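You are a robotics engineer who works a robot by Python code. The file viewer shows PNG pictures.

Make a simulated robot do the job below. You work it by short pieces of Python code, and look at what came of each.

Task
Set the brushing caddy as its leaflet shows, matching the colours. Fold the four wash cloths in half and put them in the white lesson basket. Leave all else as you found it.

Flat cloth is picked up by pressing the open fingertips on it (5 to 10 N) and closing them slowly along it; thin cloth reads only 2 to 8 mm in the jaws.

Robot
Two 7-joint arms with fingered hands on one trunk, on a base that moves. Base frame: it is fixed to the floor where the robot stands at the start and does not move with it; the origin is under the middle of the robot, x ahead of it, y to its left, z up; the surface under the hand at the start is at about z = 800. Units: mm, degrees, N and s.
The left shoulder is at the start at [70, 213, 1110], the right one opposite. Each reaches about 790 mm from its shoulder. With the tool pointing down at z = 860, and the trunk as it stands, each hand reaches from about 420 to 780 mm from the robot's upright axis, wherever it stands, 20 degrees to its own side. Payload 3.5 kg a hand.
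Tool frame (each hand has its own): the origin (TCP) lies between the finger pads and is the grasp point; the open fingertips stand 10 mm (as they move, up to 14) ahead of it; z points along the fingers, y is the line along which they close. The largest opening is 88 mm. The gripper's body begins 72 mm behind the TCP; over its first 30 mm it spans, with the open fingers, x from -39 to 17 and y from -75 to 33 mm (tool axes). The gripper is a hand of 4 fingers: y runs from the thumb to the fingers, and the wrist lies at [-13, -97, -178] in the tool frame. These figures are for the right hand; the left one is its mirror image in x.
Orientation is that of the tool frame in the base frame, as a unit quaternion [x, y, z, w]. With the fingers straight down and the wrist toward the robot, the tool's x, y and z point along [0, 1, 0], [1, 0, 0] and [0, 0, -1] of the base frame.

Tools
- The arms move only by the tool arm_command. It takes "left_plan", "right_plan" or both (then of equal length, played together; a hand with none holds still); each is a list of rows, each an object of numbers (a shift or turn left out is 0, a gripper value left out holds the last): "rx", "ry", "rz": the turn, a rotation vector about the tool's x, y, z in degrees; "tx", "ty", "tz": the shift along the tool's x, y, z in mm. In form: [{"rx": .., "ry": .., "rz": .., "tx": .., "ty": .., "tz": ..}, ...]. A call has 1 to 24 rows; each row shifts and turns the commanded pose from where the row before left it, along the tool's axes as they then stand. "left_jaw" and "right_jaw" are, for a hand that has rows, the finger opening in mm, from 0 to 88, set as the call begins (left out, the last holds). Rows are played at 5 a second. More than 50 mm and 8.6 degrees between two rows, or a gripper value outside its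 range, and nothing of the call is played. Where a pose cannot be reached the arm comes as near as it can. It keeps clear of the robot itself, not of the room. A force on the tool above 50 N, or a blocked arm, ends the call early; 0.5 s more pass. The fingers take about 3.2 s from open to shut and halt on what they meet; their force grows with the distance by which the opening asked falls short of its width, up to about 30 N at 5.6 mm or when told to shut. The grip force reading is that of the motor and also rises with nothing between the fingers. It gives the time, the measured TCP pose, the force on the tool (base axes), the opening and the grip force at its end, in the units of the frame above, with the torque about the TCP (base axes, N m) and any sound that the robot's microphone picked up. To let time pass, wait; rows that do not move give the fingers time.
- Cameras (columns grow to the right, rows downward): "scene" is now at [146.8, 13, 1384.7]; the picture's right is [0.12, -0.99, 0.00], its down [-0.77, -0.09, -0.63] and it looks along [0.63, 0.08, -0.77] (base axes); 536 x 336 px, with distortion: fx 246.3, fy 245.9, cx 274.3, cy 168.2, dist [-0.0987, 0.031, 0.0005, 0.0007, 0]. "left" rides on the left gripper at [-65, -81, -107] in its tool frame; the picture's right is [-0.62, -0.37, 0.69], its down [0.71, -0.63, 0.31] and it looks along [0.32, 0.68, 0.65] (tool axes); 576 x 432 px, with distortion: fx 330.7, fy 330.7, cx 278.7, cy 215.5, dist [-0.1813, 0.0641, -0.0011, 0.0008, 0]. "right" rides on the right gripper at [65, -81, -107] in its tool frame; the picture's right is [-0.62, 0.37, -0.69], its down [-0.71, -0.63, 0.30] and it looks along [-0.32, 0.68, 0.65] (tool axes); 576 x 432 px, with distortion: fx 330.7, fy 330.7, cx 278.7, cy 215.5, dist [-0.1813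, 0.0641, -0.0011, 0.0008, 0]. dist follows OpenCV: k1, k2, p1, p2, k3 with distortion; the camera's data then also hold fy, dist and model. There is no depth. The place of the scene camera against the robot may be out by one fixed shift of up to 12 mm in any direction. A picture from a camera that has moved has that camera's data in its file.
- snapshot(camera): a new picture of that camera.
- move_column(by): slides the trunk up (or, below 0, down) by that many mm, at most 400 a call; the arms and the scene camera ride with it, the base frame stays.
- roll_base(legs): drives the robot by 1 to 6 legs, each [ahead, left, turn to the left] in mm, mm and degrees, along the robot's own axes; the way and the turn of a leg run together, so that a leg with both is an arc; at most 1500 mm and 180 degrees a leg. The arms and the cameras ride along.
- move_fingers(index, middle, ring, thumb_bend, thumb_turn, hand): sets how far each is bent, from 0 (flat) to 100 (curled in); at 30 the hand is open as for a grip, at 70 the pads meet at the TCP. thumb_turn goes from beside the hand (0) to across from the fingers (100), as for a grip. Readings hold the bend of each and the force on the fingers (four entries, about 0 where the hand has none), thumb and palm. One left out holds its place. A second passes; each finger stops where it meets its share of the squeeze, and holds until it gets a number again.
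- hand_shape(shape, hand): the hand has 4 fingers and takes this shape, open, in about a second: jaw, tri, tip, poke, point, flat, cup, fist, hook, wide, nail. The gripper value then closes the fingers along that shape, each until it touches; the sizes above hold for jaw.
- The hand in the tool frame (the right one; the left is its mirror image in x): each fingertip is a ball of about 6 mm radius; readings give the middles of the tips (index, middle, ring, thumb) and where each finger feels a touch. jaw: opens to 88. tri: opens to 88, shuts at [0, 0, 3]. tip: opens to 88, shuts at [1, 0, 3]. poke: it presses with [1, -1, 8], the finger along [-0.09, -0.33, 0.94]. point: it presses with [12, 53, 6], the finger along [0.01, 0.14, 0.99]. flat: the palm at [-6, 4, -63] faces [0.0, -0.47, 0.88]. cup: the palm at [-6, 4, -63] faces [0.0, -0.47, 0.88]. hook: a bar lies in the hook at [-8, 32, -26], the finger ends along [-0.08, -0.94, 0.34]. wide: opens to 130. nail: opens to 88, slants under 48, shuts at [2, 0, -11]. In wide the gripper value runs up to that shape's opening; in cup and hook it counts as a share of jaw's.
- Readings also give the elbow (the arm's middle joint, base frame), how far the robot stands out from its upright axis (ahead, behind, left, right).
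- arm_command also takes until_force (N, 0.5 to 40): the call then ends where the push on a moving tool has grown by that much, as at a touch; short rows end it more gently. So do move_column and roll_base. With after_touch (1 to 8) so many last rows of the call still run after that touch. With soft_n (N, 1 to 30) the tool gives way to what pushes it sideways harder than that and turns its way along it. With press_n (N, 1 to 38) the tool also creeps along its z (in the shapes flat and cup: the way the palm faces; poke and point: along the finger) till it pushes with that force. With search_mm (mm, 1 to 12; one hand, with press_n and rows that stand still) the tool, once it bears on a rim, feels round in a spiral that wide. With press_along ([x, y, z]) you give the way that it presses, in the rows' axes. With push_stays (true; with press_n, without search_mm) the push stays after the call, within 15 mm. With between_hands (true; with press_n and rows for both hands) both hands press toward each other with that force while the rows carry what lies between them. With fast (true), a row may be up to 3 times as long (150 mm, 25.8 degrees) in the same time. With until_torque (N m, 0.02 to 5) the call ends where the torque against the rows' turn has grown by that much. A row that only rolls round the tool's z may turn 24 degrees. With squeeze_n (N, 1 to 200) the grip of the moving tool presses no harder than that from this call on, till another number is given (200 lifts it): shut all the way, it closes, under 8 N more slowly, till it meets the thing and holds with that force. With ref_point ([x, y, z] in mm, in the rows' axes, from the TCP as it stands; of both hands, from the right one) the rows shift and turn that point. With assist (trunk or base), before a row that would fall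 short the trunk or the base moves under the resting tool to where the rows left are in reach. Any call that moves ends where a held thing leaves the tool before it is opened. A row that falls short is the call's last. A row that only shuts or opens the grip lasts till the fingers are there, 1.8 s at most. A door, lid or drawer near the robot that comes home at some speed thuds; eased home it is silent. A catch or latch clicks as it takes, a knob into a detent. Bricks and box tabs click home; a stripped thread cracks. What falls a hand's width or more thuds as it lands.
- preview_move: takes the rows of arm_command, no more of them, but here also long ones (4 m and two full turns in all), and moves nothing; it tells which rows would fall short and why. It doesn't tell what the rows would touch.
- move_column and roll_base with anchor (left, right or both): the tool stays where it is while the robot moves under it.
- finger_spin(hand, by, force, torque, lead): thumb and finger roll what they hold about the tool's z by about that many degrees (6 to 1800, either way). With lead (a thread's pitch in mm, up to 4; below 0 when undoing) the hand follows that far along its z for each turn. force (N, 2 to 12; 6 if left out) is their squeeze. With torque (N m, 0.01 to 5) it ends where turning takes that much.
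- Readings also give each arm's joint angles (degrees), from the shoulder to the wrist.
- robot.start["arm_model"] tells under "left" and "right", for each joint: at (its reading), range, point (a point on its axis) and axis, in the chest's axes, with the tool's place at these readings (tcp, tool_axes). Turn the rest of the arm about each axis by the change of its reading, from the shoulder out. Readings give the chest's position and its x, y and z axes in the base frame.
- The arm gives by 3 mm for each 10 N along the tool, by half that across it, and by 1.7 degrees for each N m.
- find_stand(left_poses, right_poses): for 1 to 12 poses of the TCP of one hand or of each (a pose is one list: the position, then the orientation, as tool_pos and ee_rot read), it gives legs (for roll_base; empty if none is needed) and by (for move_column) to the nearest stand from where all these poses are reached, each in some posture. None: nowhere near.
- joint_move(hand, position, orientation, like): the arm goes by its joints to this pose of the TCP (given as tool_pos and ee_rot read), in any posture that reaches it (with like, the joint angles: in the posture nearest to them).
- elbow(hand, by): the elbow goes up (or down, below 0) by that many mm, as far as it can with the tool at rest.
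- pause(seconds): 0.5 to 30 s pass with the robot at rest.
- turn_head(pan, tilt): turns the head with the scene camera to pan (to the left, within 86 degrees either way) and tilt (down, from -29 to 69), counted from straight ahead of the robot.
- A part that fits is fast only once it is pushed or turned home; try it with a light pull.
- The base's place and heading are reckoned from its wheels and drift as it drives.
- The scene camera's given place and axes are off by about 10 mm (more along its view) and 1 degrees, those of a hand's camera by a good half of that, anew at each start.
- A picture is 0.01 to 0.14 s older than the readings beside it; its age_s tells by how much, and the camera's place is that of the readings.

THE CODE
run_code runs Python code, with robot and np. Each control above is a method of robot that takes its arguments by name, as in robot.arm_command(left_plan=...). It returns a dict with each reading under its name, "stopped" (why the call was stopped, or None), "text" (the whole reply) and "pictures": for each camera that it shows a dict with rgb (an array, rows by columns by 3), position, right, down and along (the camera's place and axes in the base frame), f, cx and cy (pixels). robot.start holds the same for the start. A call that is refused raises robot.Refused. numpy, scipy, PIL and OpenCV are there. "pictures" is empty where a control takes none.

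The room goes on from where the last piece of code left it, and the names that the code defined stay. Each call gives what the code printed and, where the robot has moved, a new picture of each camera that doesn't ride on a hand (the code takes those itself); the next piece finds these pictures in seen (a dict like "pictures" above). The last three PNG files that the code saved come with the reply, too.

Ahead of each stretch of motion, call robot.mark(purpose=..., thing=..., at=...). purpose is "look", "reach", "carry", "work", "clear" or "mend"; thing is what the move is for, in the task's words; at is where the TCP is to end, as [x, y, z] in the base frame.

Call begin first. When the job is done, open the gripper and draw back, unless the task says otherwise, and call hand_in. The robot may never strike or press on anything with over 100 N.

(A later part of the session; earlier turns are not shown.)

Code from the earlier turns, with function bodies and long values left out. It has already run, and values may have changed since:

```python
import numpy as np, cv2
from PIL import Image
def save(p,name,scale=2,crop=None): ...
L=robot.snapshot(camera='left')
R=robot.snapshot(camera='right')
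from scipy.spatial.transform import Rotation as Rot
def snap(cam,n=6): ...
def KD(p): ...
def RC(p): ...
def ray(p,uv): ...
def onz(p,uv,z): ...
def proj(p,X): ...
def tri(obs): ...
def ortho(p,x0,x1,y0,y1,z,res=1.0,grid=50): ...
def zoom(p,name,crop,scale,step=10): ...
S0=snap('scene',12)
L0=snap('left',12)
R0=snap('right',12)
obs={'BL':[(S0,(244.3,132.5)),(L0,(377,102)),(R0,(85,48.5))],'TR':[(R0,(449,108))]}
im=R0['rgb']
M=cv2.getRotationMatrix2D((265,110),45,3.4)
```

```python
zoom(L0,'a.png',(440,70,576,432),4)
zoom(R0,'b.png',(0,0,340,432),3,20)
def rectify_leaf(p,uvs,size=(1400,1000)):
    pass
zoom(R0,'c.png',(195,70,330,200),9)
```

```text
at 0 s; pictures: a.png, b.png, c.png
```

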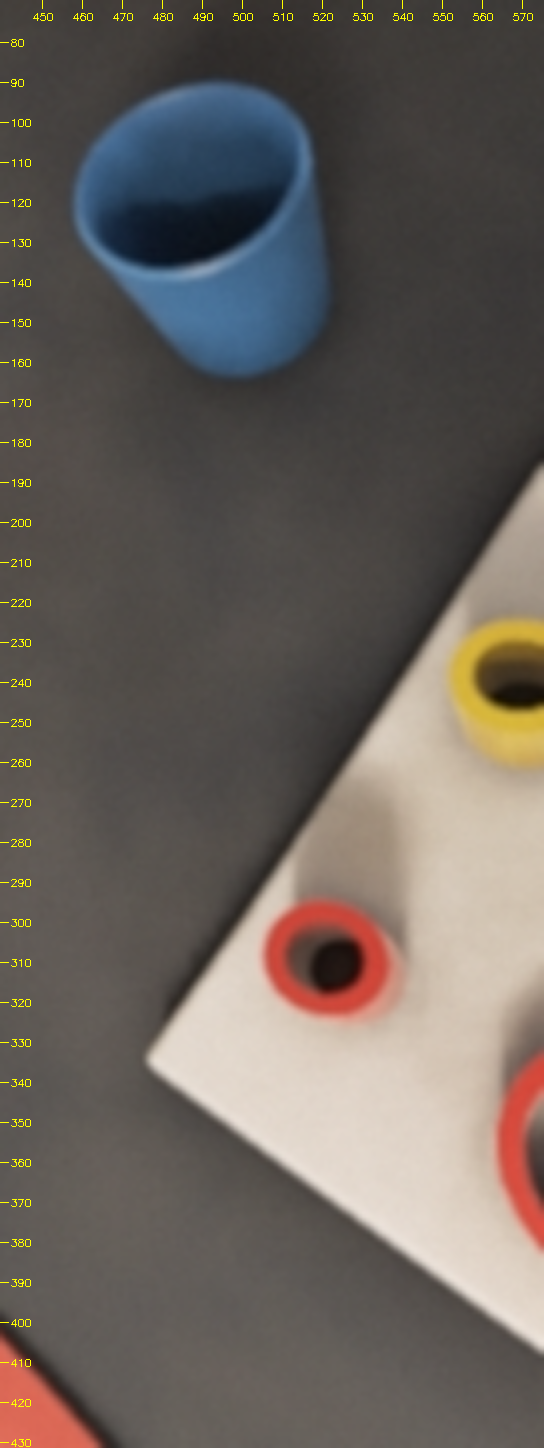

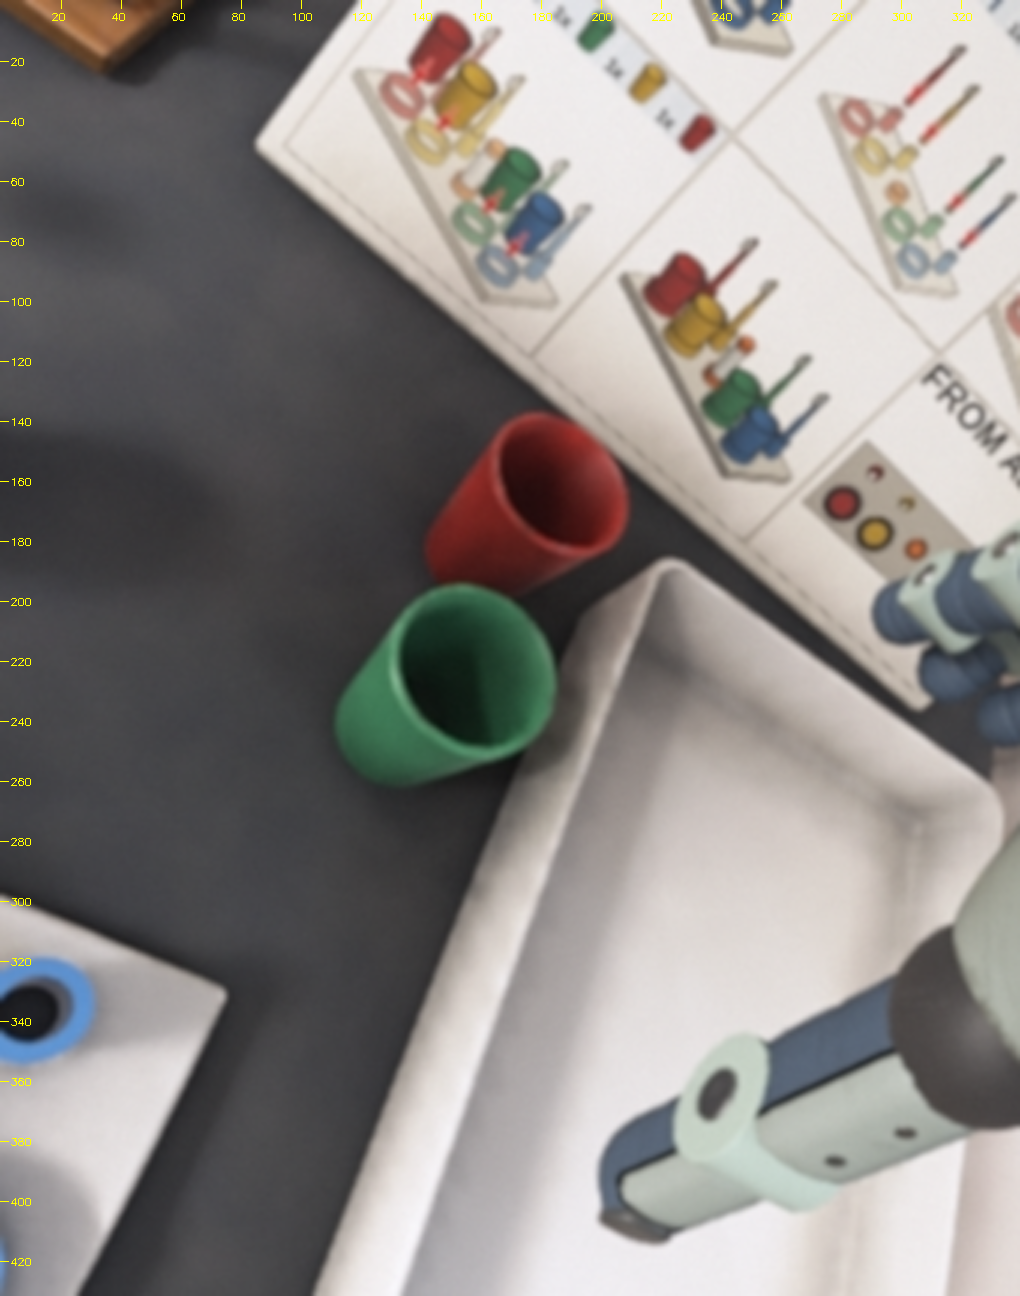

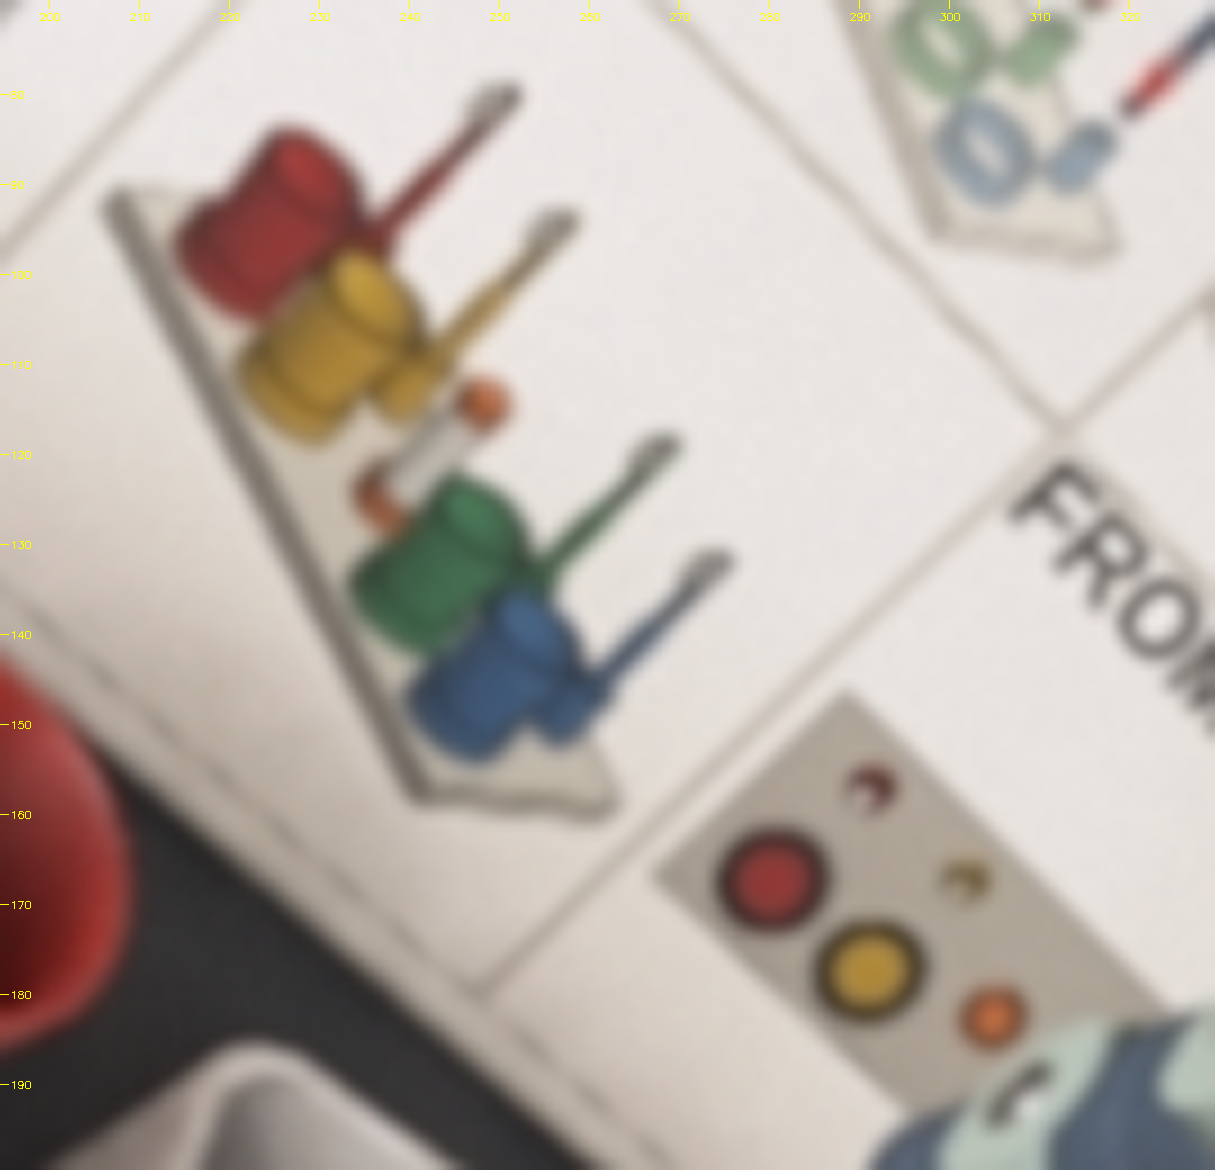

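```python
from scipy.optimize import least_squares
PIC={'S0':(S0,'scene'),'L0':(L0,'left'),'R0':(R0,'right')}
OBS=[]
def add(pic,**kw):
    for k,v in kw.items(): OBS.append((pic,k,np.array(v[:2],float),v[2] if len(v)>2 else 0.6))
add('S0',sr=(190.7,207.4),sy=(218.2,204.3),sg=(268.2,198.2),sb=(293.9,194.8),cFL=(177.6,208.2),cFR=(306.9,192.9),
    cy=(180.8,139.6),tim=(212.8,145),cb=(244.5,163.3),cr=(298.1,133.9),cg=(304.9,152),lBL=(244.3,132.6),rFR=(229.6,137.3),rFL=(212,138.9),by=(214.8,97.3,1),bg=(211.1,77.4,1),gFR=(167.3,116.3))
add('L0',sr=(521,309),sy=(569.3,238.5),cFL=(475.5,334.5),cb=(487.8,114.5),cy=(318.3,221.8),tim=(383.8,159.2),lBL=(377.8,102.2),rFR=(369.5,133.2,1),rFL=(352,168.3,1),by=(281.7,95.7,1),bg=(239.8,90.8,1),gFR=(249.5,223,1))
add('R0',sb=(10.2,335.5),cFR=(75.8,330.5),cg=(157.2,223.2),cr=(186.8,160.8),lBL=(84.5,48.2),rFR=(34.5,23.5,1))
CAL={c:np.zeros(6) for c in ['scene','left','right']}
def adj(p,cal,dp=None):
    q=dict(p);M=RC(p)
    M2=Rot.from_rotvec(np.radians(cal[3:])).as_matrix()@M
    pos=np.array(p['position'],float)+M.T@cal[:3]
    if dp is not None:
        pos=pos+dp[:3]; M2=M2@Rot.from_rotvec(np.radians(dp[3:])).as_matrix().T
    q['position']=pos;q['right'],q['down'],q['along']=M2
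    return q
GROUPS={'table':['lBL','rFR','rFL','gFR'],'sock':['sr','sy','sg','sb'],'cup':['cy','cb','cr','cg'],'board':['cFL','cFR'],'brush':['by','bg']}
PT={};DP={};EXTRA=[]
def BA(verbose=True):
    names=sorted({o[1] for o in OBS}); pics=sorted({o[0] for o in OBS}); cams=['scene','left','right']
    x0=[CAL[c] for c in cams]+[DP.get(p,np.zeros(6)) for p in pics]
    for n in names:
        if n not in PT:
            ob=[(PIC[o[0]][0],o[2]) for o in OBS if o[1]==n]
            PT[n]=tri(ob)[0] if len(ob)>1 else onz(ob[0][0],ob[0][1],840)
        x0.append(PT[n])
    x0=np.concatenate(x0)
    byp={p:[o for o in OBS if o[0]==p] for p in pics}
    def un(x):
        cal={c:x[6*i:6*i+6] for i,c in enumerate(cams)};k=18
        dp={p:x[k+6*i:k+6*i+6] for i,p in enumerate(pics)};k+=6*len(pics)
        return cal,dp,{n:x[k+3*i:k+3*i+3] for i,n in enumerate(names)}
    def f(x,det=False):
        cal,dp,pt=un(x);r=[];dd=[]
        for p in pics:
            q=adj(PIC[p][0],cal[PIC[p][1]],dp[p])
            uv=proj(q,[pt[o[1]] for o in byp[p]])
            for o,w in zip(byp[p],uv):
                r+=list((w-o[2])/o[3]);dd.append((p,o[1],(w-o[2]).round(1)))
            s=[.7]*3+[.08]*3 if PIC[p][1]=='scene' else [1.5]*3+[.25]*3
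            r+=list(dp[p]/np.array(s))
        for c in cams:
            r+=list(cal[c]/(np.array([8,8,10,.7,.7,.7]) if c=='scene' else np.array([3,3,4,.4,.4,.4])))
        for g,l in GROUPS.items():
            z=np.array([pt[n][2] for n in l if n in pt]); r+=list((z-z.mean())/0.5)
        for e in EXTRA: r+=list(np.atleast_1d(e(pt,cal)))
        return dd if det else np.array(r)
    s=least_squares(f,x0,loss='soft_l1',f_scale=2)
    cal,dp,pt=un(s.x);CAL.update(cal);DP.update(dp);PT.update(pt)
    if verbose:
        print('cost',s.cost)
        for c in cams:print(c,CAL[c].round(2))
        for p in pics:print(p,DP[p].round(2))
        for n in names:print(n,PT[n].round(1))
        print([d for d in f(s.x,True) if np.abs(d[2]).max()>0.9])
def A(name): return adj(PIC[name][0],CAL[PIC[name][1]],DP.get(name))
np.set_printoptions(suppress=True,linewidth=160)
BA()
```

```text
cost 8.447056901982002
scene [ -8.93  -2.51 -12.69   0.02  -1.07   0.04]
left [ 1.19 -1.25 -1.88  0.07  0.09  0.02]
right [-1.08 -0.81  1.95 -0.18  0.17 -0.11]
L0 [-0.09 -0.49  0.06  0.03 -0.01  0.04]
R0 [ 0.21  0.22 -0.3   0.1  -0.01  0.04]
S0 [-0.03  0.06  0.05 -0.01 -0.   -0.01]
bg [871.7 309.1 951. ]
by [762.7 269.2 951. ]
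cFL [440.2 308.3 816.2]
cFR [532.3 -38.2 816.3]
cb [575.4 144.5 868.1]
cg [640.6 -22.1 868.1]
cr [719.6   1.  868.1]
cy [645.6 358.2 868.1]
gFR [822.2 495.9 804.5]
lBL [771.  187.3 804.4]
rFL [721.2 289.  804.6]
rFR [739.9 232.6 804.5]
sb [496.9   0.3 851.8]
sg [479.9  65.7 851.7]
sr [428.1 258.7 851.7]
sy [446.2 191.  851.7]
tim [624.3 246.8 882.4]
[]
at 0 s; pictures: none, as the robot has not moved
```

```python
AM=robot.start['arm_model']
def rodr(a,t):
    K=np.array([[0,-a[2],a[1]],[a[2],0,-a[0]],[-a[1],a[0],0]]);return np.eye(3)+np.sin(t)*K+(1-np.cos(t))*K@K
for h in AM:
    AM[h]['_ax']=np.array(AM[h]['axis'])/np.linalg.norm(AM[h]['axis'],axis=1)[:,None]
def fk(h,q,full=False):
    m=AM[h];R=np.eye(3);t=np.zeros(3);P=[];Ax=[]
    for i in range(7):
        a=m['_ax'][i];p=np.array(m['point'][i]);P.append(R@p+t);Ax.append(R@a)
        Ri=rodr(a,np.radians(q[i]-m['at'][i]));t=R@(p-Ri@p)+t;R=R@Ri
    pos=R@np.array(m['tcp'])+t;Rt=R@np.array(m['tool_axes']).T
    return (pos,Rt,np.array(P),np.array(Ax)) if full else (pos,Rt)
def Rz(d): return Rot.from_euler('z',d,degrees=True).as_matrix()
def down(yaw,tilt=0,tiltx=0):
    # tool y heading = yaw ; tilt about tool y, tiltx about tool x
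    return Rz(yaw)@np.array([[0,1,0],[1,0,0],[0,0,-1.]])@Rot.from_euler('y',tilt,degrees=True).as_matrix()@Rot.from_euler('x',tiltx,degrees=True).as_matrix()
def ik(h,pos,R,stand,q0=None,it=60,null=0.05):
    # stand=(x,y,heading,chest z)
    Rb=Rz(stand[2]);p=Rb.T@(np.array(pos,float)-np.array([stand[0],stand[1],stand[3]]));Rd=Rb.T@R
    rg=np.array(AM[h]['range']);q=np.array(AM[h]['at'] if q0 is None else q0,float);mid=rg.mean(1);half=(rg[:,1]-rg[:,0])/2
    for k in range(it):
        x,Rt,P,Ax=fk(h,q,True)
        e=np.r_[(p-x)/300,Rot.from_matrix(Rd@Rt.T).as_rotvec()]
        J=np.vstack([np.cross(Ax,x-P).T/300,Ax.T])
        s=(q-mid)/half;W=np.diag(np.clip(1.02-np.abs(s)**6,0.02,1))
        Ji=W@J.T@np.linalg.inv(J@W@J.T+1e-3*np.eye(6))
        dq=Ji@e
        if k<it-10: dq+=(np.eye(7)-Ji@J)@(-null*4*s**5)
        n=np.abs(dq).max()
        if n>0.3:dq*=0.3/n
        q=np.clip(q+np.degrees(dq),rg[:,0]+1,rg[:,1]-1)
    x,Rt,P,Ax=fk(h,q,True)
    err=np.linalg.norm(p-x)+3*np.degrees(np.linalg.norm(Rot.from_matrix(Rd@Rt.T).as_rotvec()))
    return q,err,np.minimum(q-rg[:,0],rg[:,1]-q).min(),(Rb@P.T).T+np.array([stand[0],stand[1],stand[3]])
def pose(p,R): return [float(v) for v in p]+[float(v) for v in Rot.from_matrix(R).as_quat()]
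for h in ['left','right']:
    x,Rt,P,Ax=fk(h,AM[h]['at'],True);print(h,((P-x)@Rt).round(),np.linalg.norm(np.diff(P,axis=0),axis=1).round())
# brush heights
Lc=A('L0')
def onvert(p,uv,xy):
    o,d=ray(p,uv);t=((np.array(xy[:2])-o[:2])@d[:2])/(d[:2]@d[:2]);return o+t*d
for uv in [(281.7,95.7),(292,104),(303,112),(312,120),(333,136),(341,143)]: print(uv,onvert(Lc,uv,PT['by']).round())
B=[PT['by']+(PT['bg']-PT['by'])*i/3 for i in range(4)]
for h in ['left','right']:
  for y1,t in [(-70,0),(-25,0),(-45,0),(-70,30),(-70,-30)]:
    ps=[pose([*B[0][:2],903],down(y1,t)),pose([*B[3][:2],903],down(y1,t)),pose([*B[3][:2],960],down(y1,t))]+[pose([*PT[k][:2],z],down(y1+85,t)) for k in ['sr','sb'] for z in [905,960]]
    r=robot.find_stand(**{h+'_poses':ps});print(h,y1,t,r['text'][:250])
```

```text
left [[-168. -393.  -33.]
 [-100. -393.  -33.]
 [ -23. -376.  -73.]
 [ 146. -312. -177.]
 [   6. -146. -230.]
 [  13.  -97. -178.]
 [  13.  -64. -134.]] [ 68.  89. 209. 223.  72.  55.]
right [[ -88. -487.  -64.]
 [-156. -487.  -63.]
 [-170. -431. -131.]
 [-181. -286. -280.]
 [ -11. -151. -226.]
 [ -13.  -97. -178.]
 [ -13.  -64. -134.]] [ 68.  89. 208. 223.  72.  55.]
(281.7, 95.7) [763. 269. 951.]
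(292, 104) [763. 270. 931.]
(303, 112) [763. 270. 909.]
(312, 120) [763. 271. 888.]
(333, 136) [763. 271. 838.]
(341, 143) [763. 271. 815.]
left -70 0 legs: None
by: None
left -25 0 legs: [[75.0, 375.0, 0.0], [0.0, 0.0, -60.0]]
by: 0.0
left -45 0 legs: [[75.0, 450.0, 0.0], [0.0, 0.0, -60.0]]
by: 0.0
left -70 30 legs: [[0.0, 375.0, 0.0], [0.0, 0.0, -60.0]]
by: 0.0
left -70 -30 legs: None
by: None
right -70 0 legs: [[150.0, 600.0, 0.0], [0.0, 0.0, 30.0]]
by: 100.0
right -25 0 legs: [[150.0, 600.0, 0.0], [0.0, 0.0, 15.0]]
by: 0.0
right -45 0 legs: [[150.0, 600.0, 0.0], [0.0, 0.0, 30.0]]
by: 0.0
right -70 30 legs: [[150.0, 525.0, 0.0], [0.0, 0.0, 30.0]]
by: 0.0
right -70 -30 legs: None
by: None
at 0 s; pictures: scene
```

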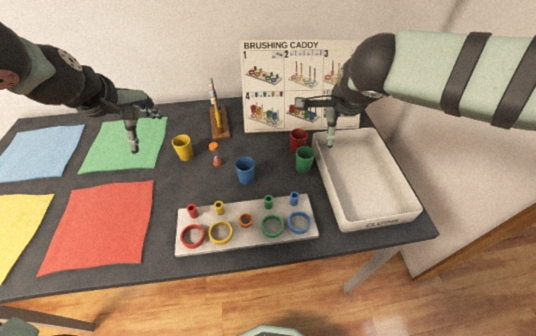

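```python
robot.mark(purpose='look',thing='wash cloths and the floor by the table',at=[466,314,1073])
r=robot.turn_head(pan=45,tilt=64)
S1=snap('scene',10);PIC['S1']=(S1,'scene')
print({k:v for k,v in S1.items() if k!='rgb'})
zoom(S1,'a.png',(0,0,536,336),3,20)
Image.fromarray(ortho(A('S1'),-50,950,-100,1250,803)).save('o.png')
```

```text
{'position': array([ 106.3,   54. , 1365.3]), 'right': array([ 0.7056, -0.7086, -0.0011]), 'down': array([-0.6374, -0.6339, -0.4381]), 'along': array([ 0.3097,  0.3098, -0.8989]), 'f': 246.3, 'cx': 274.3, 'cy': 168.2, 'fy': 245.9, 'dist': array([-0.0987,  0.031 ,  0.0005,  0.0007,  0.    ]), 'model': 'radial', 'age_s': 0.045}
at 1 s; pictures: scene, a.png, o.png
```

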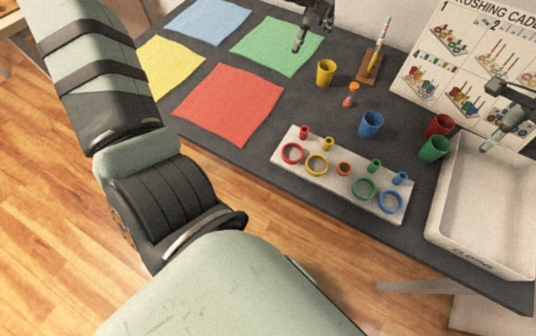

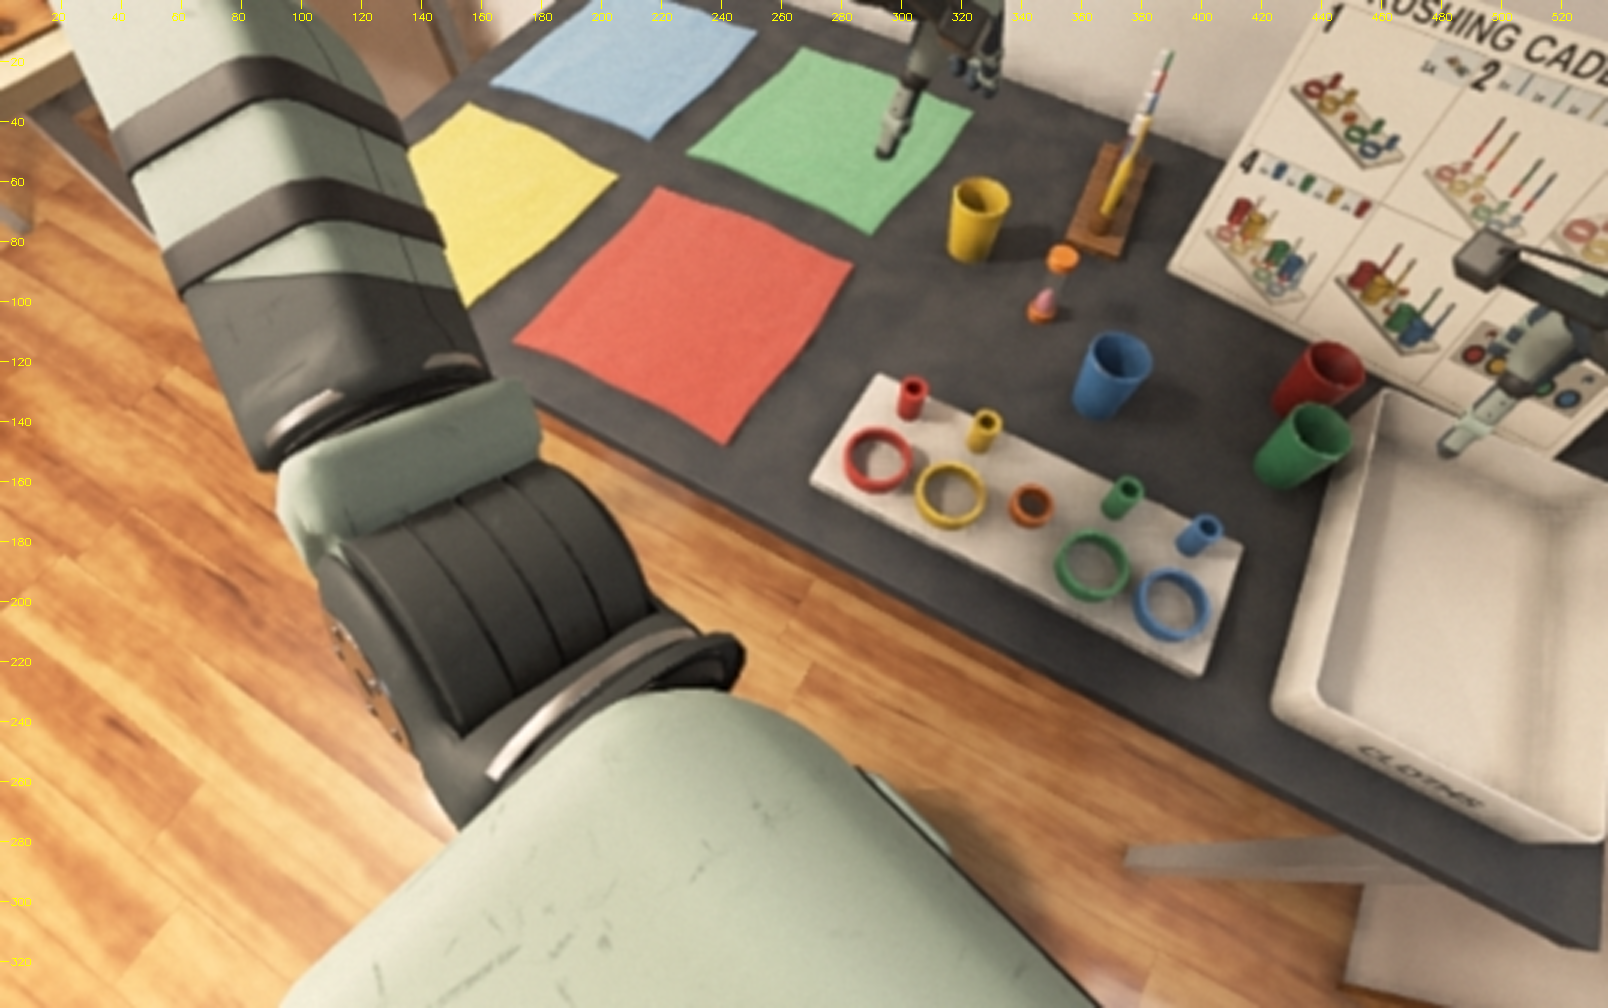

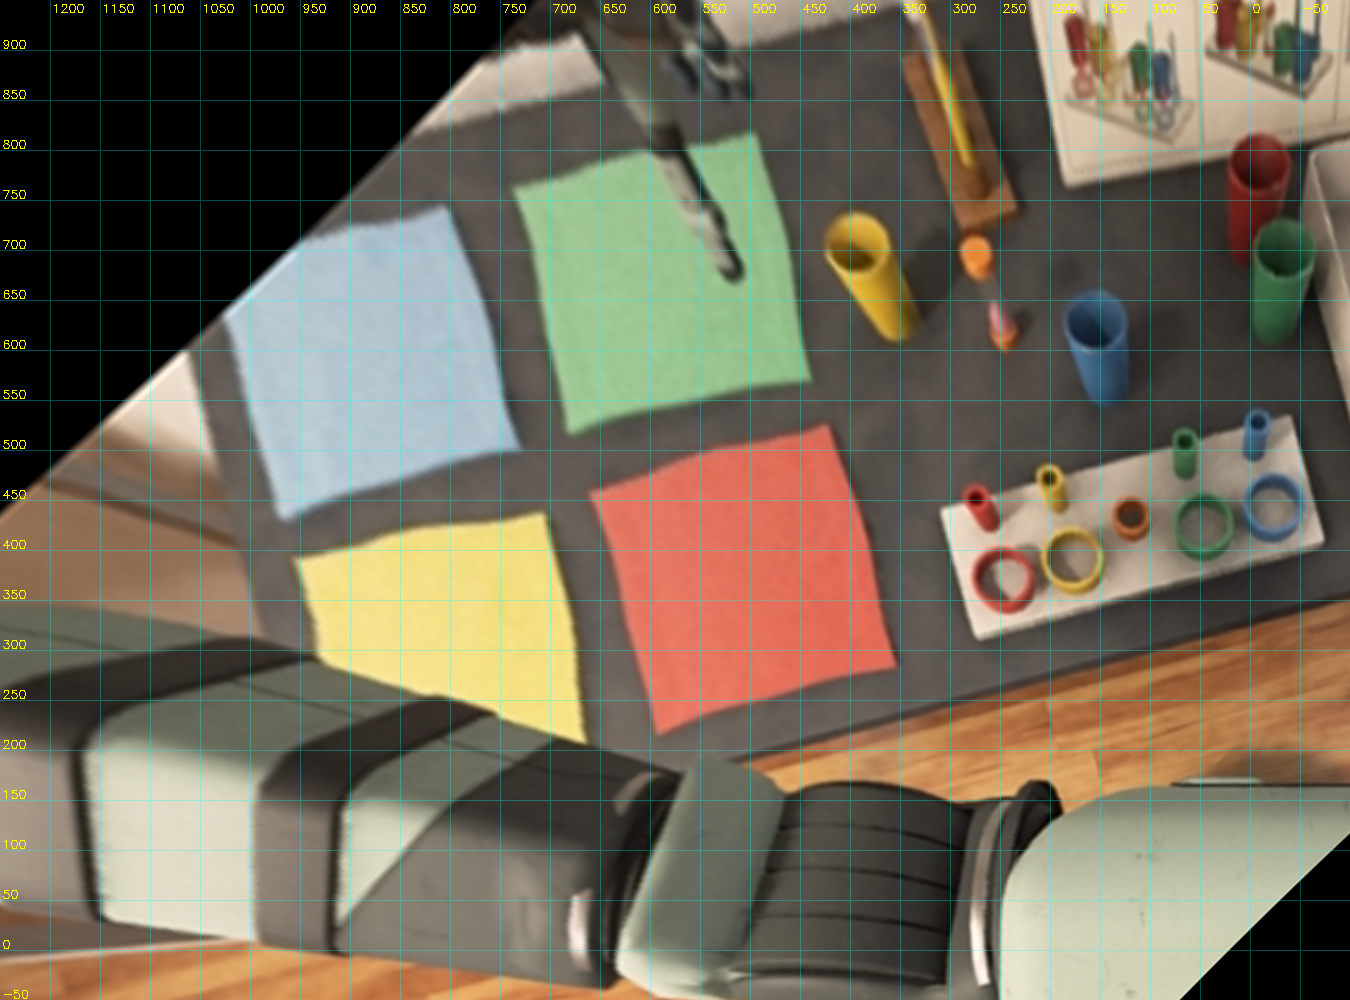

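```python
zoom(S1,'a.png',(262,118,422,232),9)
zoom(S1,'b.png',(305,10,465,170),7)
for z in [200,300,500,800]:
    print(z,onz(A('S0'),(268,325.5),z).round(),onz(A('S1'),(305,268),z).round())
TH=14.9
U=np.array([np.cos(np.radians(TH)),np.sin(np.radians(TH)),0]);V=np.array([-U[1],U[0],0]);Z=np.array([0,0,1.])
def uvw(p): return np.array([np.dot(p[:2],U[:2]),np.dot(p[:2],V[:2]),p[2] if len(p)>2 else 0])
def W(u,v,z=0): return u*U+v*V+z*Z
for k in PT: print(k,uvw(PT[k]).round())
for uv in [(437,236),(0,300),(18,119),(365,108),(200,269)]: print(uvw(onz(A('S0'),uv,803)).round())
print('legs/wall',[uvw(onz(A('S0'),uv,0)).round() for uv in [(346,291),(93,328),(413,279),(535,207),(400,251)]])
```

```text
200 [256.  42. 200.] [260.  -3. 200.]
300 [246.  40. 300.] [246.   2. 300.]
500 [227.  37. 500.] [218.  12. 500.]
800 [197.  31. 800.] [177.  28. 800.]
bg [922.  75. 951.]
by [806.  64. 951.]
cFL [505. 185. 816.]
cFR [ 505. -174.  816.]
cb [593.  -8. 868.]
cg [ 613. -186.  868.]
cr [ 696. -184.  868.]
cy [716. 180. 868.]
gFR [922. 268. 805.]
lBL [793. -17. 804.]
rFL [771.  94. 805.]
rFR [775.  35. 805.]
sb [ 480. -128.  852.]
sg [481. -60. 852.]
sr [480. 140. 852.]
sy [480.  70. 852.]
tim [667.  78. 882.]
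[ 327. -492.  803.]
[324. 572. 803.]
[1009.  877.  803.]
[ 876. -505.  803.]
[337. 123. 803.]
legs/wall [array([ 373., -460.,    0.]), array([373., 839.,   0.]), array([ 367., -855.,   -0.]), array([  659., -1985.,     0.]), array([ 531., -853.,    0.])]
at 1 s; pictures: a.png, b.png
```

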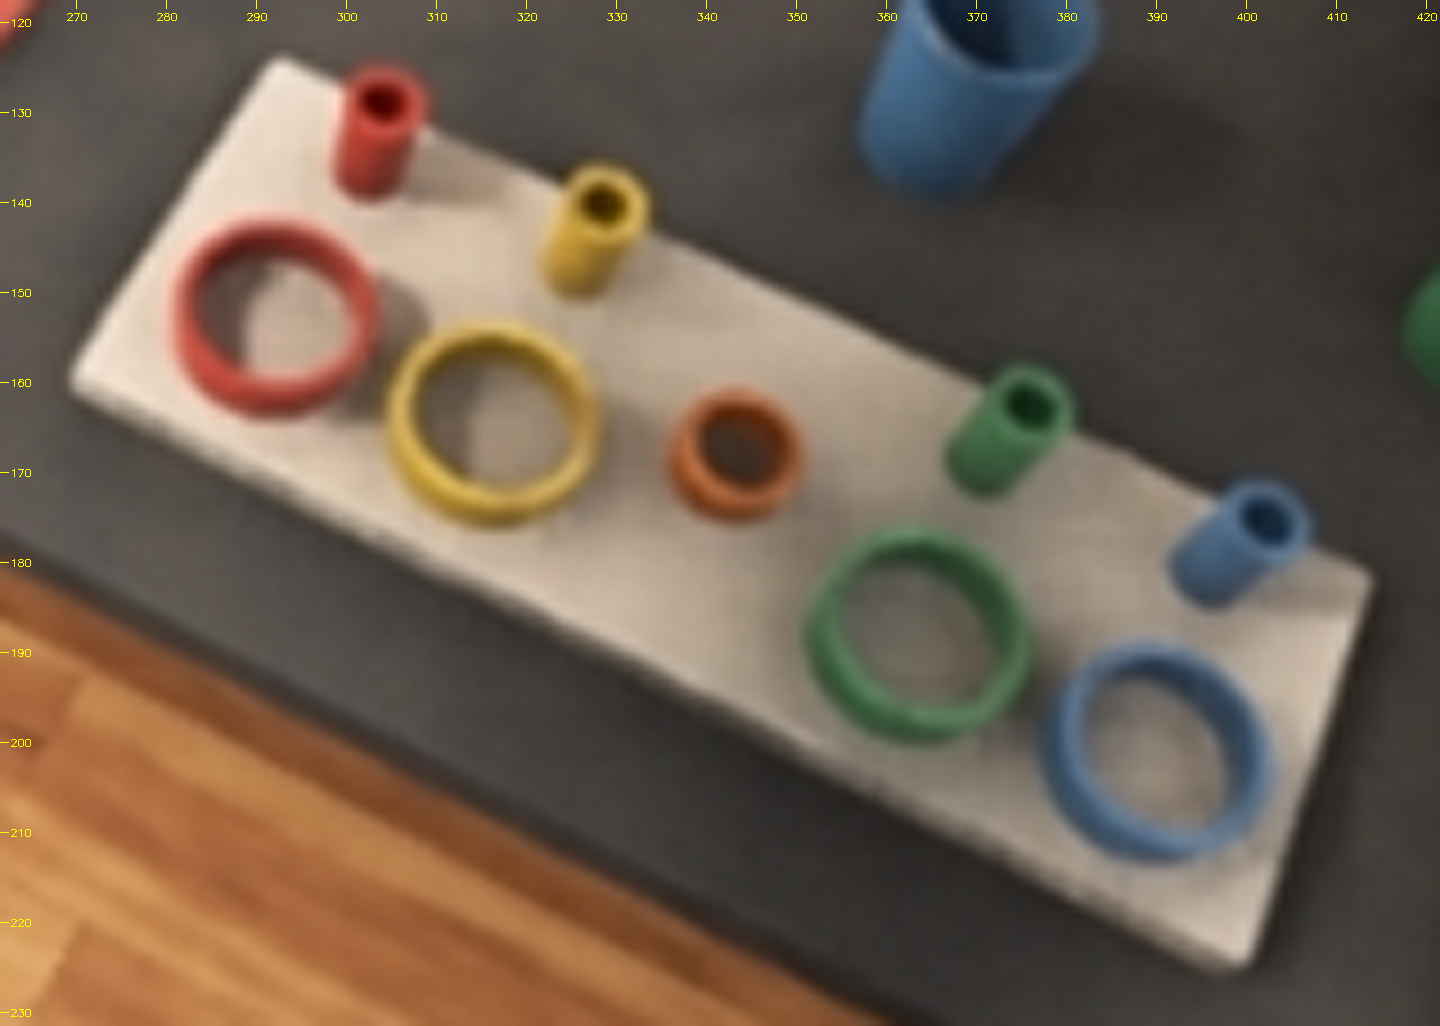

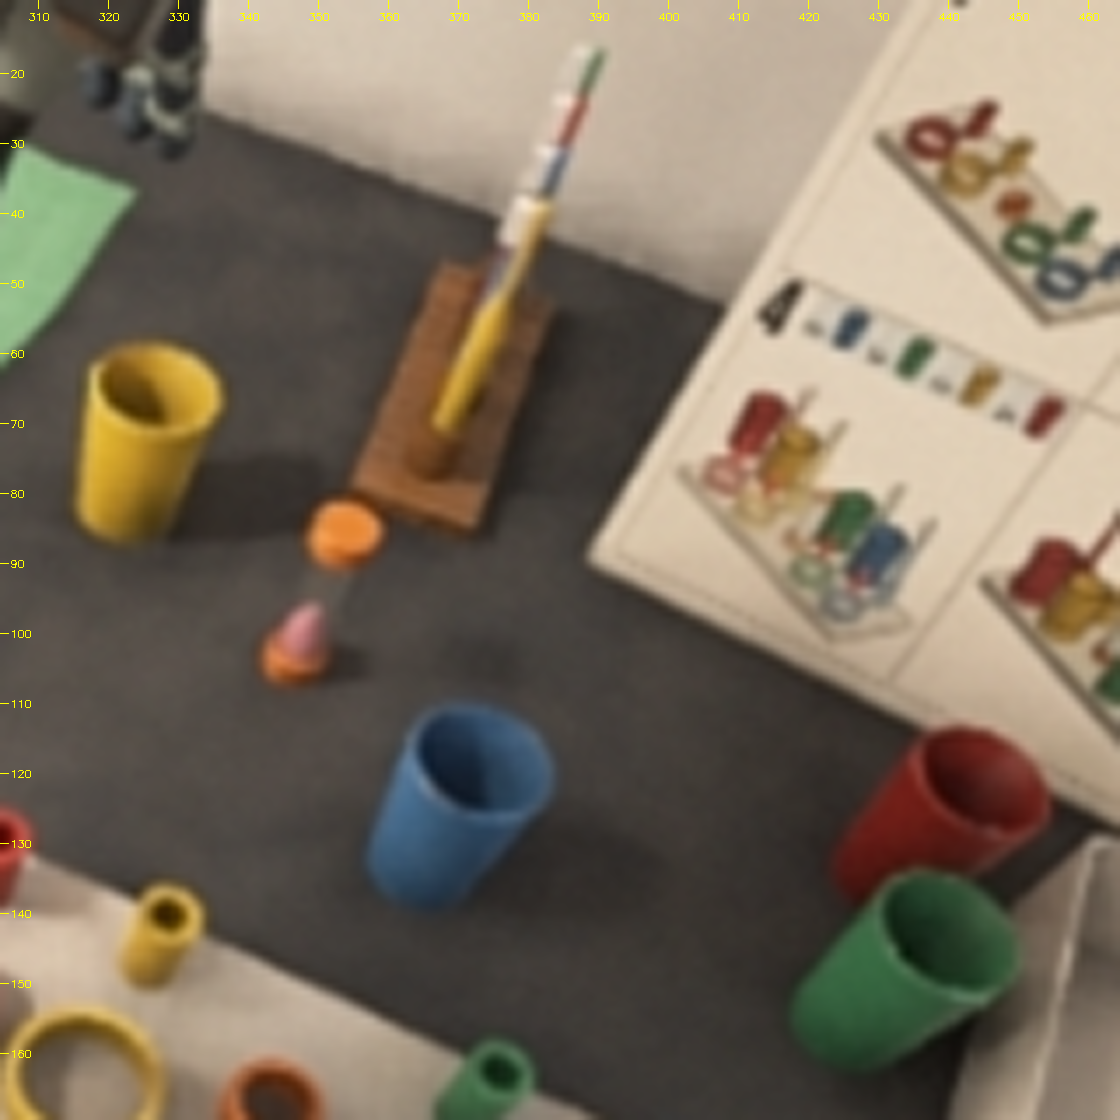

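```python
import time
add('S1',sr=(304.1,128.6),sy=(328.4,139.8),sg=(375.2,162.4),sb=(401.9,175.1),cFL=(292.2,123.2),cFR=(414,180.8),cy=(326.2,64.6),tim=(353.4,84.6),cb=(373,117.8),cr=(444.6,120.8),cg=(439.7,143),lBL=(387.8,89.8),rFR=(372.2,85.8,1),by=(381.6,38.3,1),bg=(390,16.3,1),gFR=(324,36.2))
BA()
B=[PT['by']+(PT['bg']-PT['by'])*i/3 for i in range(4)]
def reach(h,pos,R,st):
    w=np.array(pos)+R@np.array([13 if h=='left' else -13,-97,-178])
    s=np.array([st[0],st[1],st[3]])+Rz(st[2])@np.array([67,213 if h=='left' else -213,0])
    return np.linalg.norm(w-s)
t0=time.time();res=[]
for h in ['left','right']:
  for y1 in [-25,-40,-70]:
   for tl in [0,25]:
    ps=[([*B[3][:2],903],down(y1,tl)),([*B[3][:2],950],down(y1,tl))]+[([*PT[k][:2],z],down(y1+85,tl)) for k,z in [('sb',905),('sr',905),('sb',960)]]
    cand=[]
    for v in range(-120,520,60):
      for hd in range(-45,61,15):
        for cz in [1110,1200]:
          st=(*W(140,v)[:2],hd,cz)
          d=[reach(h,p,R,st) for p,R in ps]
          if max(d)<575 and min(d)>250:cand.append((max(d),min(d),v,st))
    cand.sort(key=lambda c:max(c[0]-520,330-c[1]))
    for c in cand[:6]:
        o=[ik(h,p,R,c[3],it=40) for p,R in ps]
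        res.append((h,y1,tl,c[2],c[3][2:],round(c[0]),round(c[1]),round(max(x[1] for x in o),1),round(min(x[2] for x in o))))
        print(res[-1])
print(time.time()-t0)
```

```text
cost 16.18972913760273
scene [ -8.55  -5.85 -19.56   0.21  -1.19   0.23]
left [ 1.31 -0.95 -2.52  0.17  0.19  0.2 ]
right [ 0.3   0.22  3.83 -0.18  0.07 -0.15]
L0 [-0.2  -0.48  0.07  0.02 -0.03  0.12]
R0 [ 0.33 -0.25 -0.28  0.08 -0.04  0.02]
S0 [-0.15  0.06 -0.05 -0.01  0.02 -0.  ]
S1 [ 0.13  0.1   0.1   0.01 -0.02 -0.  ]
bg [875.  312.  950.3]
by [764.1 271.3 950.3]
cFL [439.8 308.6 814.8]
cFR [534.3 -41.2 814.9]
cb [576.8 144.6 866.9]
cg [643.  -25.5 866.9]
cr [722.3  -2.3 866.9]
cy [646.1 360.1 866.9]
gFR [831.6 503.5 797.2]
lBL [779.4 187.8 797.1]
rFL [728.1 291.5 797.2]
rFR [747.8 234.  797.2]
sb [498.8  -2.8 850.5]
sg [480.5  64.5 850.4]
sr [428.  258.7 850.4]
sy [446.5 190.7 850.4]
tim [625.8 248.  880.4]
[('S1', 'rFR', array([-1. ,  0.7]))]
('left', -25, 0, 300, (-45, 1200), 554, 296, np.float64(141.3), 1)
('left', -25, 0, 240, (-30, 1200), 570, 295, np.float64(225.1), 1)
('left', -25, 0, 300, (-45, 1110), 542, 273, np.float64(130.4), 1)
('left', -25, 0, 240, (-30, 1110), 558, 272, np.float64(199.7), 1)
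('left', -25, 25, 120, (-15, 1200), 553, 316, np.float64(248.3), 1)
('left', -25, 25, 180, (-30, 1200), 556, 311, np.float64(44.6), 1)
('left', -25, 25, 240, (-45, 1200), 557, 308, np.float64(0.0), 2)
('left', -25, 25, 120, (-15, 1110), 539, 291, np.float64(210.8), 1)
('left', -25, 25, 180, (-30, 1110), 543, 286, np.float64(33.2), 1)
('left', -25, 25, 240, (-45, 1110), 544, 283, np.float64(0.0), 3)
('left', -40, 0, 300, (-45, 1200), 567, 275, np.float64(98.9), 1)
('left', -40, 25, 120, (-15, 1200), 551, 295, np.float64(233.3), 1)
('left', -40, 25, 180, (-30, 1200), 541, 293, np.float64(205.8), 1)
('left', -40, 25, 240, (-45, 1200), 543, 292, np.float64(115.8), 1)
('left', -40, 25, 60, (0, 1110), 575, 274, np.float64(225.0), 1)
('left', -40, 25, 120, (-15, 1110), 537, 268, np.float64(215.6), 1)
('left', -40, 25, 180, (-30, 1110), 527, 266, np.float64(179.2), 1)
('left', -70, 25, 300, (-45, 1200), 559, 302, np.float64(198.0), 1)
('left', -70, 25, 240, (-30, 1200), 561, 300, np.float64(247.2), 1)
('left', -70, 25, 300, (-45, 1110), 545, 276, np.float64(180.3), 1)
('left', -70, 25, 240, (-30, 1110), 547, 274, np.float64(223.9), 1)
('right', -25, 0, 420, (60, 1200), 552, 293, np.float64(0.0), 1)
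('right', -25, 0, 420, (60, 1110), 540, 269, np.float64(262.6), 1)
('right', -25, 0, 420, (45, 1200), 569, 265, np.float64(0.0), 6)
('right', -25, 25, 360, (60, 1200), 554, 314, np.float64(0.0), 14)
('right', -25, 25, 360, (45, 1200), 529, 296, np.float64(0.0), 13)
('right', -25, 25, 420, (45, 1110), 559, 313, np.float64(0.0), 4)
('right', -25, 25, 420, (30, 1110), 561, 312, np.float64(0.0), 18)
('right', -25, 25, 360, (30, 1200), 563, 302, np.float64(0.0), 15)
('right', -25, 25, 360, (60, 1110), 538, 286, np.float64(119.5), 1)
('right', -40, 0, 480, (60, 1110), 572, 305, np.float64(374.1), 1)
('right', -40, 0, 420, (60, 1200), 561, 272, np.float64(311.3), 1)
('right', -40, 25, 360, (60, 1200), 540, 296, np.float64(0.0), 8)
('right', -40, 25, 420, (45, 1110), 544, 291, np.float64(21.2), 1)
('right', -40, 25, 420, (45, 1200), 559, 319, np.float64(0.0), 13)
('right', -40, 25, 420, (30, 1110), 556, 285, np.float64(0.0), 11)
('right', -40, 25, 420, (30, 1200), 571, 313, np.float64(0.0), 18)
('right', -40, 25, 360, (30, 1200), 561, 276, np.float64(0.0), 9)
('right', -70, 25, 420, (60, 1200), 555, 302, np.float64(431.0), 1)
('right', -70, 25, 480, (45, 1110), 555, 292, np.float64(133.0), 1)
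('right', -70, 25, 480, (45, 1200), 570, 319, np.float64(0.0), 17)
('right', -70, 25, 420, (60, 1110), 539, 273, np.float64(401.4), 1)
('right', -70, 25, 420, (45, 1200), 554, 269, np.float64(0.0), 7)
('right', -70, 25, 360, (60, 1200), 520, 251, np.float64(332.4), 1)
2.7747697830200195
at 1 s; pictures: none, as the robot has not moved
```

```python
SEEDS={'left':[AM['left']['at'],AM['right']['at'],[100,60,30,90,30,-30,0]],'right':[AM['right']['at'],AM['left']['at'],[100,60,30,90,30,-30,0]]}
def ikb(h,p,R,st):
    best=None
    for s in SEEDS[h]:
        o=ik(h,p,R,st,q0=s,it=40)
        if best is None or (o[1]<1,o[2])>(best[1]<1,best[2]):best=o
    return best
t0=time.time()
for h,y1s in [('right',[-40,-25,65,80]),('left',[-115,-100,-70,-40])]:
  for y1 in y1s:
    tl=0;out=[]
    ps=[([*PT[k][:2],z],down(y1+85,tl)) for k,z in [('sb',905),('sr',905),('sb',960)]]+[([*B[3][:2],903],down(y1,tl)),([*B[3][:2],950],down(y1,tl))]
    for v in range(-120,520,60):
      for hd in range(-60,76,15):
        for cz in [1110,1190,1270]:
          st=(*W(145,v)[:2],hd,cz)
          d=[reach(h,p,R,st) for p,R in ps]
          if max(d)<582 and min(d)>250:
            m=99
            for p,R in ps:
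                o=ikb(h,p,R,st)
                m=min(m,o[2] if o[1]<1 else -1)
                if m<0:break
            if m>0: out.append((round(m),v,hd,cz,round(max(d)),round(min(d))))
    print(h,y1,sorted(out)[::-1][:6])
print(time.time()-t0)
```

```text
right -40 [(10, 480, 60, 1190, 581, 321), (9, 420, 60, 1270, 575, 308), (6, 360, 60, 1270, 560, 264), (5, 300, 75, 1270, 541, 257), (3, 420, 75, 1190, 574, 313)]
right -25 [(14, 480, 45, 1190, 580, 309), (10, 360, 60, 1270, 550, 281), (7, 420, 60, 1270, 567, 326), (6, 300, 75, 1270, 530, 273), (5, 360, 45, 1270, 571, 263), (4, 420, 45, 1190, 562, 258)]
right 65 [(12, 120, 45, 1190, 575, 292), (9, 180, 45, 1190, 575, 275), (9, 60, 45, 1190, 580, 274), (8, 240, 60, 1270, 581, 290), (8, 180, 75, 1270, 562, 275), (8, 120, 45, 1110, 565, 273)]
right 80 [(2, -60, 75, 1270, 573, 254)]
left -115 []
left -100 []
left -70 []
left -40 [(7, 300, -60, 1270, 561, 266), (3, 420, -60, 1110, 580, 310), (3, 240, -45, 1270, 565, 265), (2, 360, -60, 1270, 578, 312), (2, 360, -60, 1190, 557, 271)]
7.825381755828857
at 1 s; pictures: none, as the robot has not moved
```

```python
for hd in [30,40]:
 for cz in [1110,1170]:
  for v in [280,340]:
    a=W(150,v);st=(*a[:2],hd,cz)
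    s=[(round(reach('right',[*B[i][:2],z],down(y),st)),round(ikb('right',[*B[i][:2],z],down(y),st)[2])) for i,y in [(0,-30),(2,-30),(3,0)] for z in [899,985]]
    print(hd,cz,v,s)
    for k,y in [('sy',55),('sb',55),('sr',55),('sg',85)]:
        o=[]
        for back in [0,100,150,200,250,300]:
            b=a-back*Rz(hd)[:,0];st2=(*b[:2],hd,cz)
            o.append((back,round(reach('right',[*PT[k][:2],900],down(y),st2)),round(min(ikb('right',[*PT[k][:2],z],down(y),st2)[2] for z in [900,980]))))
        print('   ',k,o)
```

```text
30 1110 280 [(463, 31), (464, 29), (541, 33), (543, 31), (560, 40), (561, 37)]
    sy [(0, 176, 1), (100, 253, 4), (150, 296, 14), (200, 342, 23), (250, 388, 33), (300, 436, 37)]
    sb [(0, 331, 11), (100, 363, 19), (150, 388, 9), (200, 418, 3), (250, 451, 13), (300, 487, 29)]
    sr [(0, 150, 1), (100, 243, 1), (150, 291, 13), (200, 340, 24), (250, 389, 37), (300, 438, 39)]
    sg [(0, 315, 18), (100, 364, 5), (150, 396, 1), (200, 432, 12), (250, 470, 28), (300, 510, 36)]
30 1110 340 [(462, 32), (464, 29), (540, 35), (541, 32), (563, 39), (565, 35)]
    sy [(0, 214, 1), (100, 275, 8), (150, 313, 8), (200, 354, 16), (250, 397, 27), (300, 442, 34)]
    sb [(0, 385, 11), (100, 410, 20), (150, 430, 11), (200, 455, 1), (250, 484, 12), (300, 517, 29)]
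    sr [(0, 170, 1), (100, 250, 3), (150, 294, 13), (200, 340, 24), (250, 387, 34), (300, 435, 37)]
    sg [(0, 364, 13), (100, 404, 11), (150, 431, 1), (200, 462, 10), (250, 496, 22), (300, 533, 35)]
30 1170 280 [(471, 33), (461, 31), (548, 34), (540, 32), (566, 37), (559, 40)]
    sy [(0, 196, 1), (100, 267, 3), (150, 309, 14), (200, 353, 25), (250, 398, 37), (300, 444, 44)]
    sb [(0, 342, 12), (100, 373, 23), (150, 398, 17), (200, 427, 15), (250, 459, 23), (300, 495, 36)]
    sr [(0, 173, 1), (100, 258, 1), (150, 304, 12), (200, 351, 24), (250, 398, 37), (300, 447, 46)]
    sg [(0, 326, 18), (100, 374, 14), (150, 406, 9), (200, 440, 21), (250, 478, 35), (300, 517, 43)]
30 1170 340 [(470, 34), (461, 31), (547, 37), (539, 34), (570, 36), (562, 39)]
    sy [(0, 231, 1), (100, 288, 9), (150, 325, 18), (200, 365, 26), (250, 407, 37), (300, 450, 42)]
    sb [(0, 395, 13), (100, 419, 26), (150, 439, 17), (200, 464, 10), (250, 492, 20), (300, 524, 37)]
    sr [(0, 191, 1), (100, 264, 2), (150, 307, 13), (200, 351, 24), (250, 397, 36), (300, 443, 45)]
    sg [(0, 374, 18), (100, 413, 17), (150, 440, 24), (200, 470, 16), (250, 504, 30), (300, 540, 42)]
40 1110 280 [(431, 31), (433, 24), (509, 32), (511, 30), (529, 46), (531, 39)]
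    sy [(0, 167, 1), (100, 220, 1), (150, 257, 4), (200, 298, 9), (250, 342, 18), (300, 387, 27)]
    sb [(0, 340, 1), (100, 346, 13), (150, 359, 22), (200, 378, 18), (250, 403, 8), (300, 432, 4)]
    sr [(0, 127, 1), (100, 206, 1), (150, 252, 3), (200, 298, 15), (250, 346, 26), (300, 394, 35)]
    sg [(0, 317, 5), (100, 341, 21), (150, 363, 17), (200, 390, 4), (250, 421, 2), (300, 456, 17)]
40 1110 340 [(434, 30), (435, 20), (511, 33), (512, 30), (536, 48), (537, 41)]
    sy [(0, 214, 1), (100, 247, 2), (150, 277, 9), (200, 311, 6), (250, 349, 10), (300, 390, 20)]
    sb [(0, 397, 3), (100, 395, 12), (150, 404, 19), (200, 418, 22), (250, 438, 11), (300, 462, 1)]
    sr [(0, 160, 1), (100, 216, 1), (150, 255, 3), (200, 297, 10), (250, 341, 19), (300, 387, 29)]
    sg [(0, 370, 4), (100, 384, 15), (150, 400, 19), (200, 422, 10), (250, 448, 1), (300, 478, 12)]
40 1170 280 [(439, 32), (429, 30), (516, 34), (508, 31), (536, 51), (528, 43)]
    sy [(0, 188, 1), (100, 237, 1), (150, 272, 4), (200, 311, 15), (250, 353, 25), (300, 396, 36)]
    sb [(0, 351, 1), (100, 356, 14), (150, 369, 23), (200, 388, 22), (250, 412, 17), (300, 441, 16)]
    sr [(0, 154, 1), (100, 224, 1), (150, 266, 3), (200, 311, 14), (250, 357, 26), (300, 404, 38)]
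    sg [(0, 329, 6), (100, 352, 24), (150, 373, 21), (200, 399, 13), (250, 430, 11), (300, 464, 27)]
40 1170 340 [(442, 32), (432, 27), (518, 36), (510, 32), (543, 53), (535, 46)]
    sy [(0, 231, 1), (100, 262, 2), (150, 290, 9), (200, 323, 16), (250, 360, 20), (300, 399, 30)]
    sb [(0, 406, 3), (100, 405, 14), (150, 413, 22), (200, 427, 26), (250, 446, 18), (300, 470, 12)]
    sr [(0, 182, 1), (100, 233, 1), (150, 269, 4), (200, 309, 14), (250, 352, 25), (300, 396, 36)]
    sg [(0, 380, 5), (100, 394, 20), (150, 409, 29), (200, 431, 16), (250, 456, 24), (300, 486, 20)]
at 1 s; pictures: none, as the robot has not moved
```

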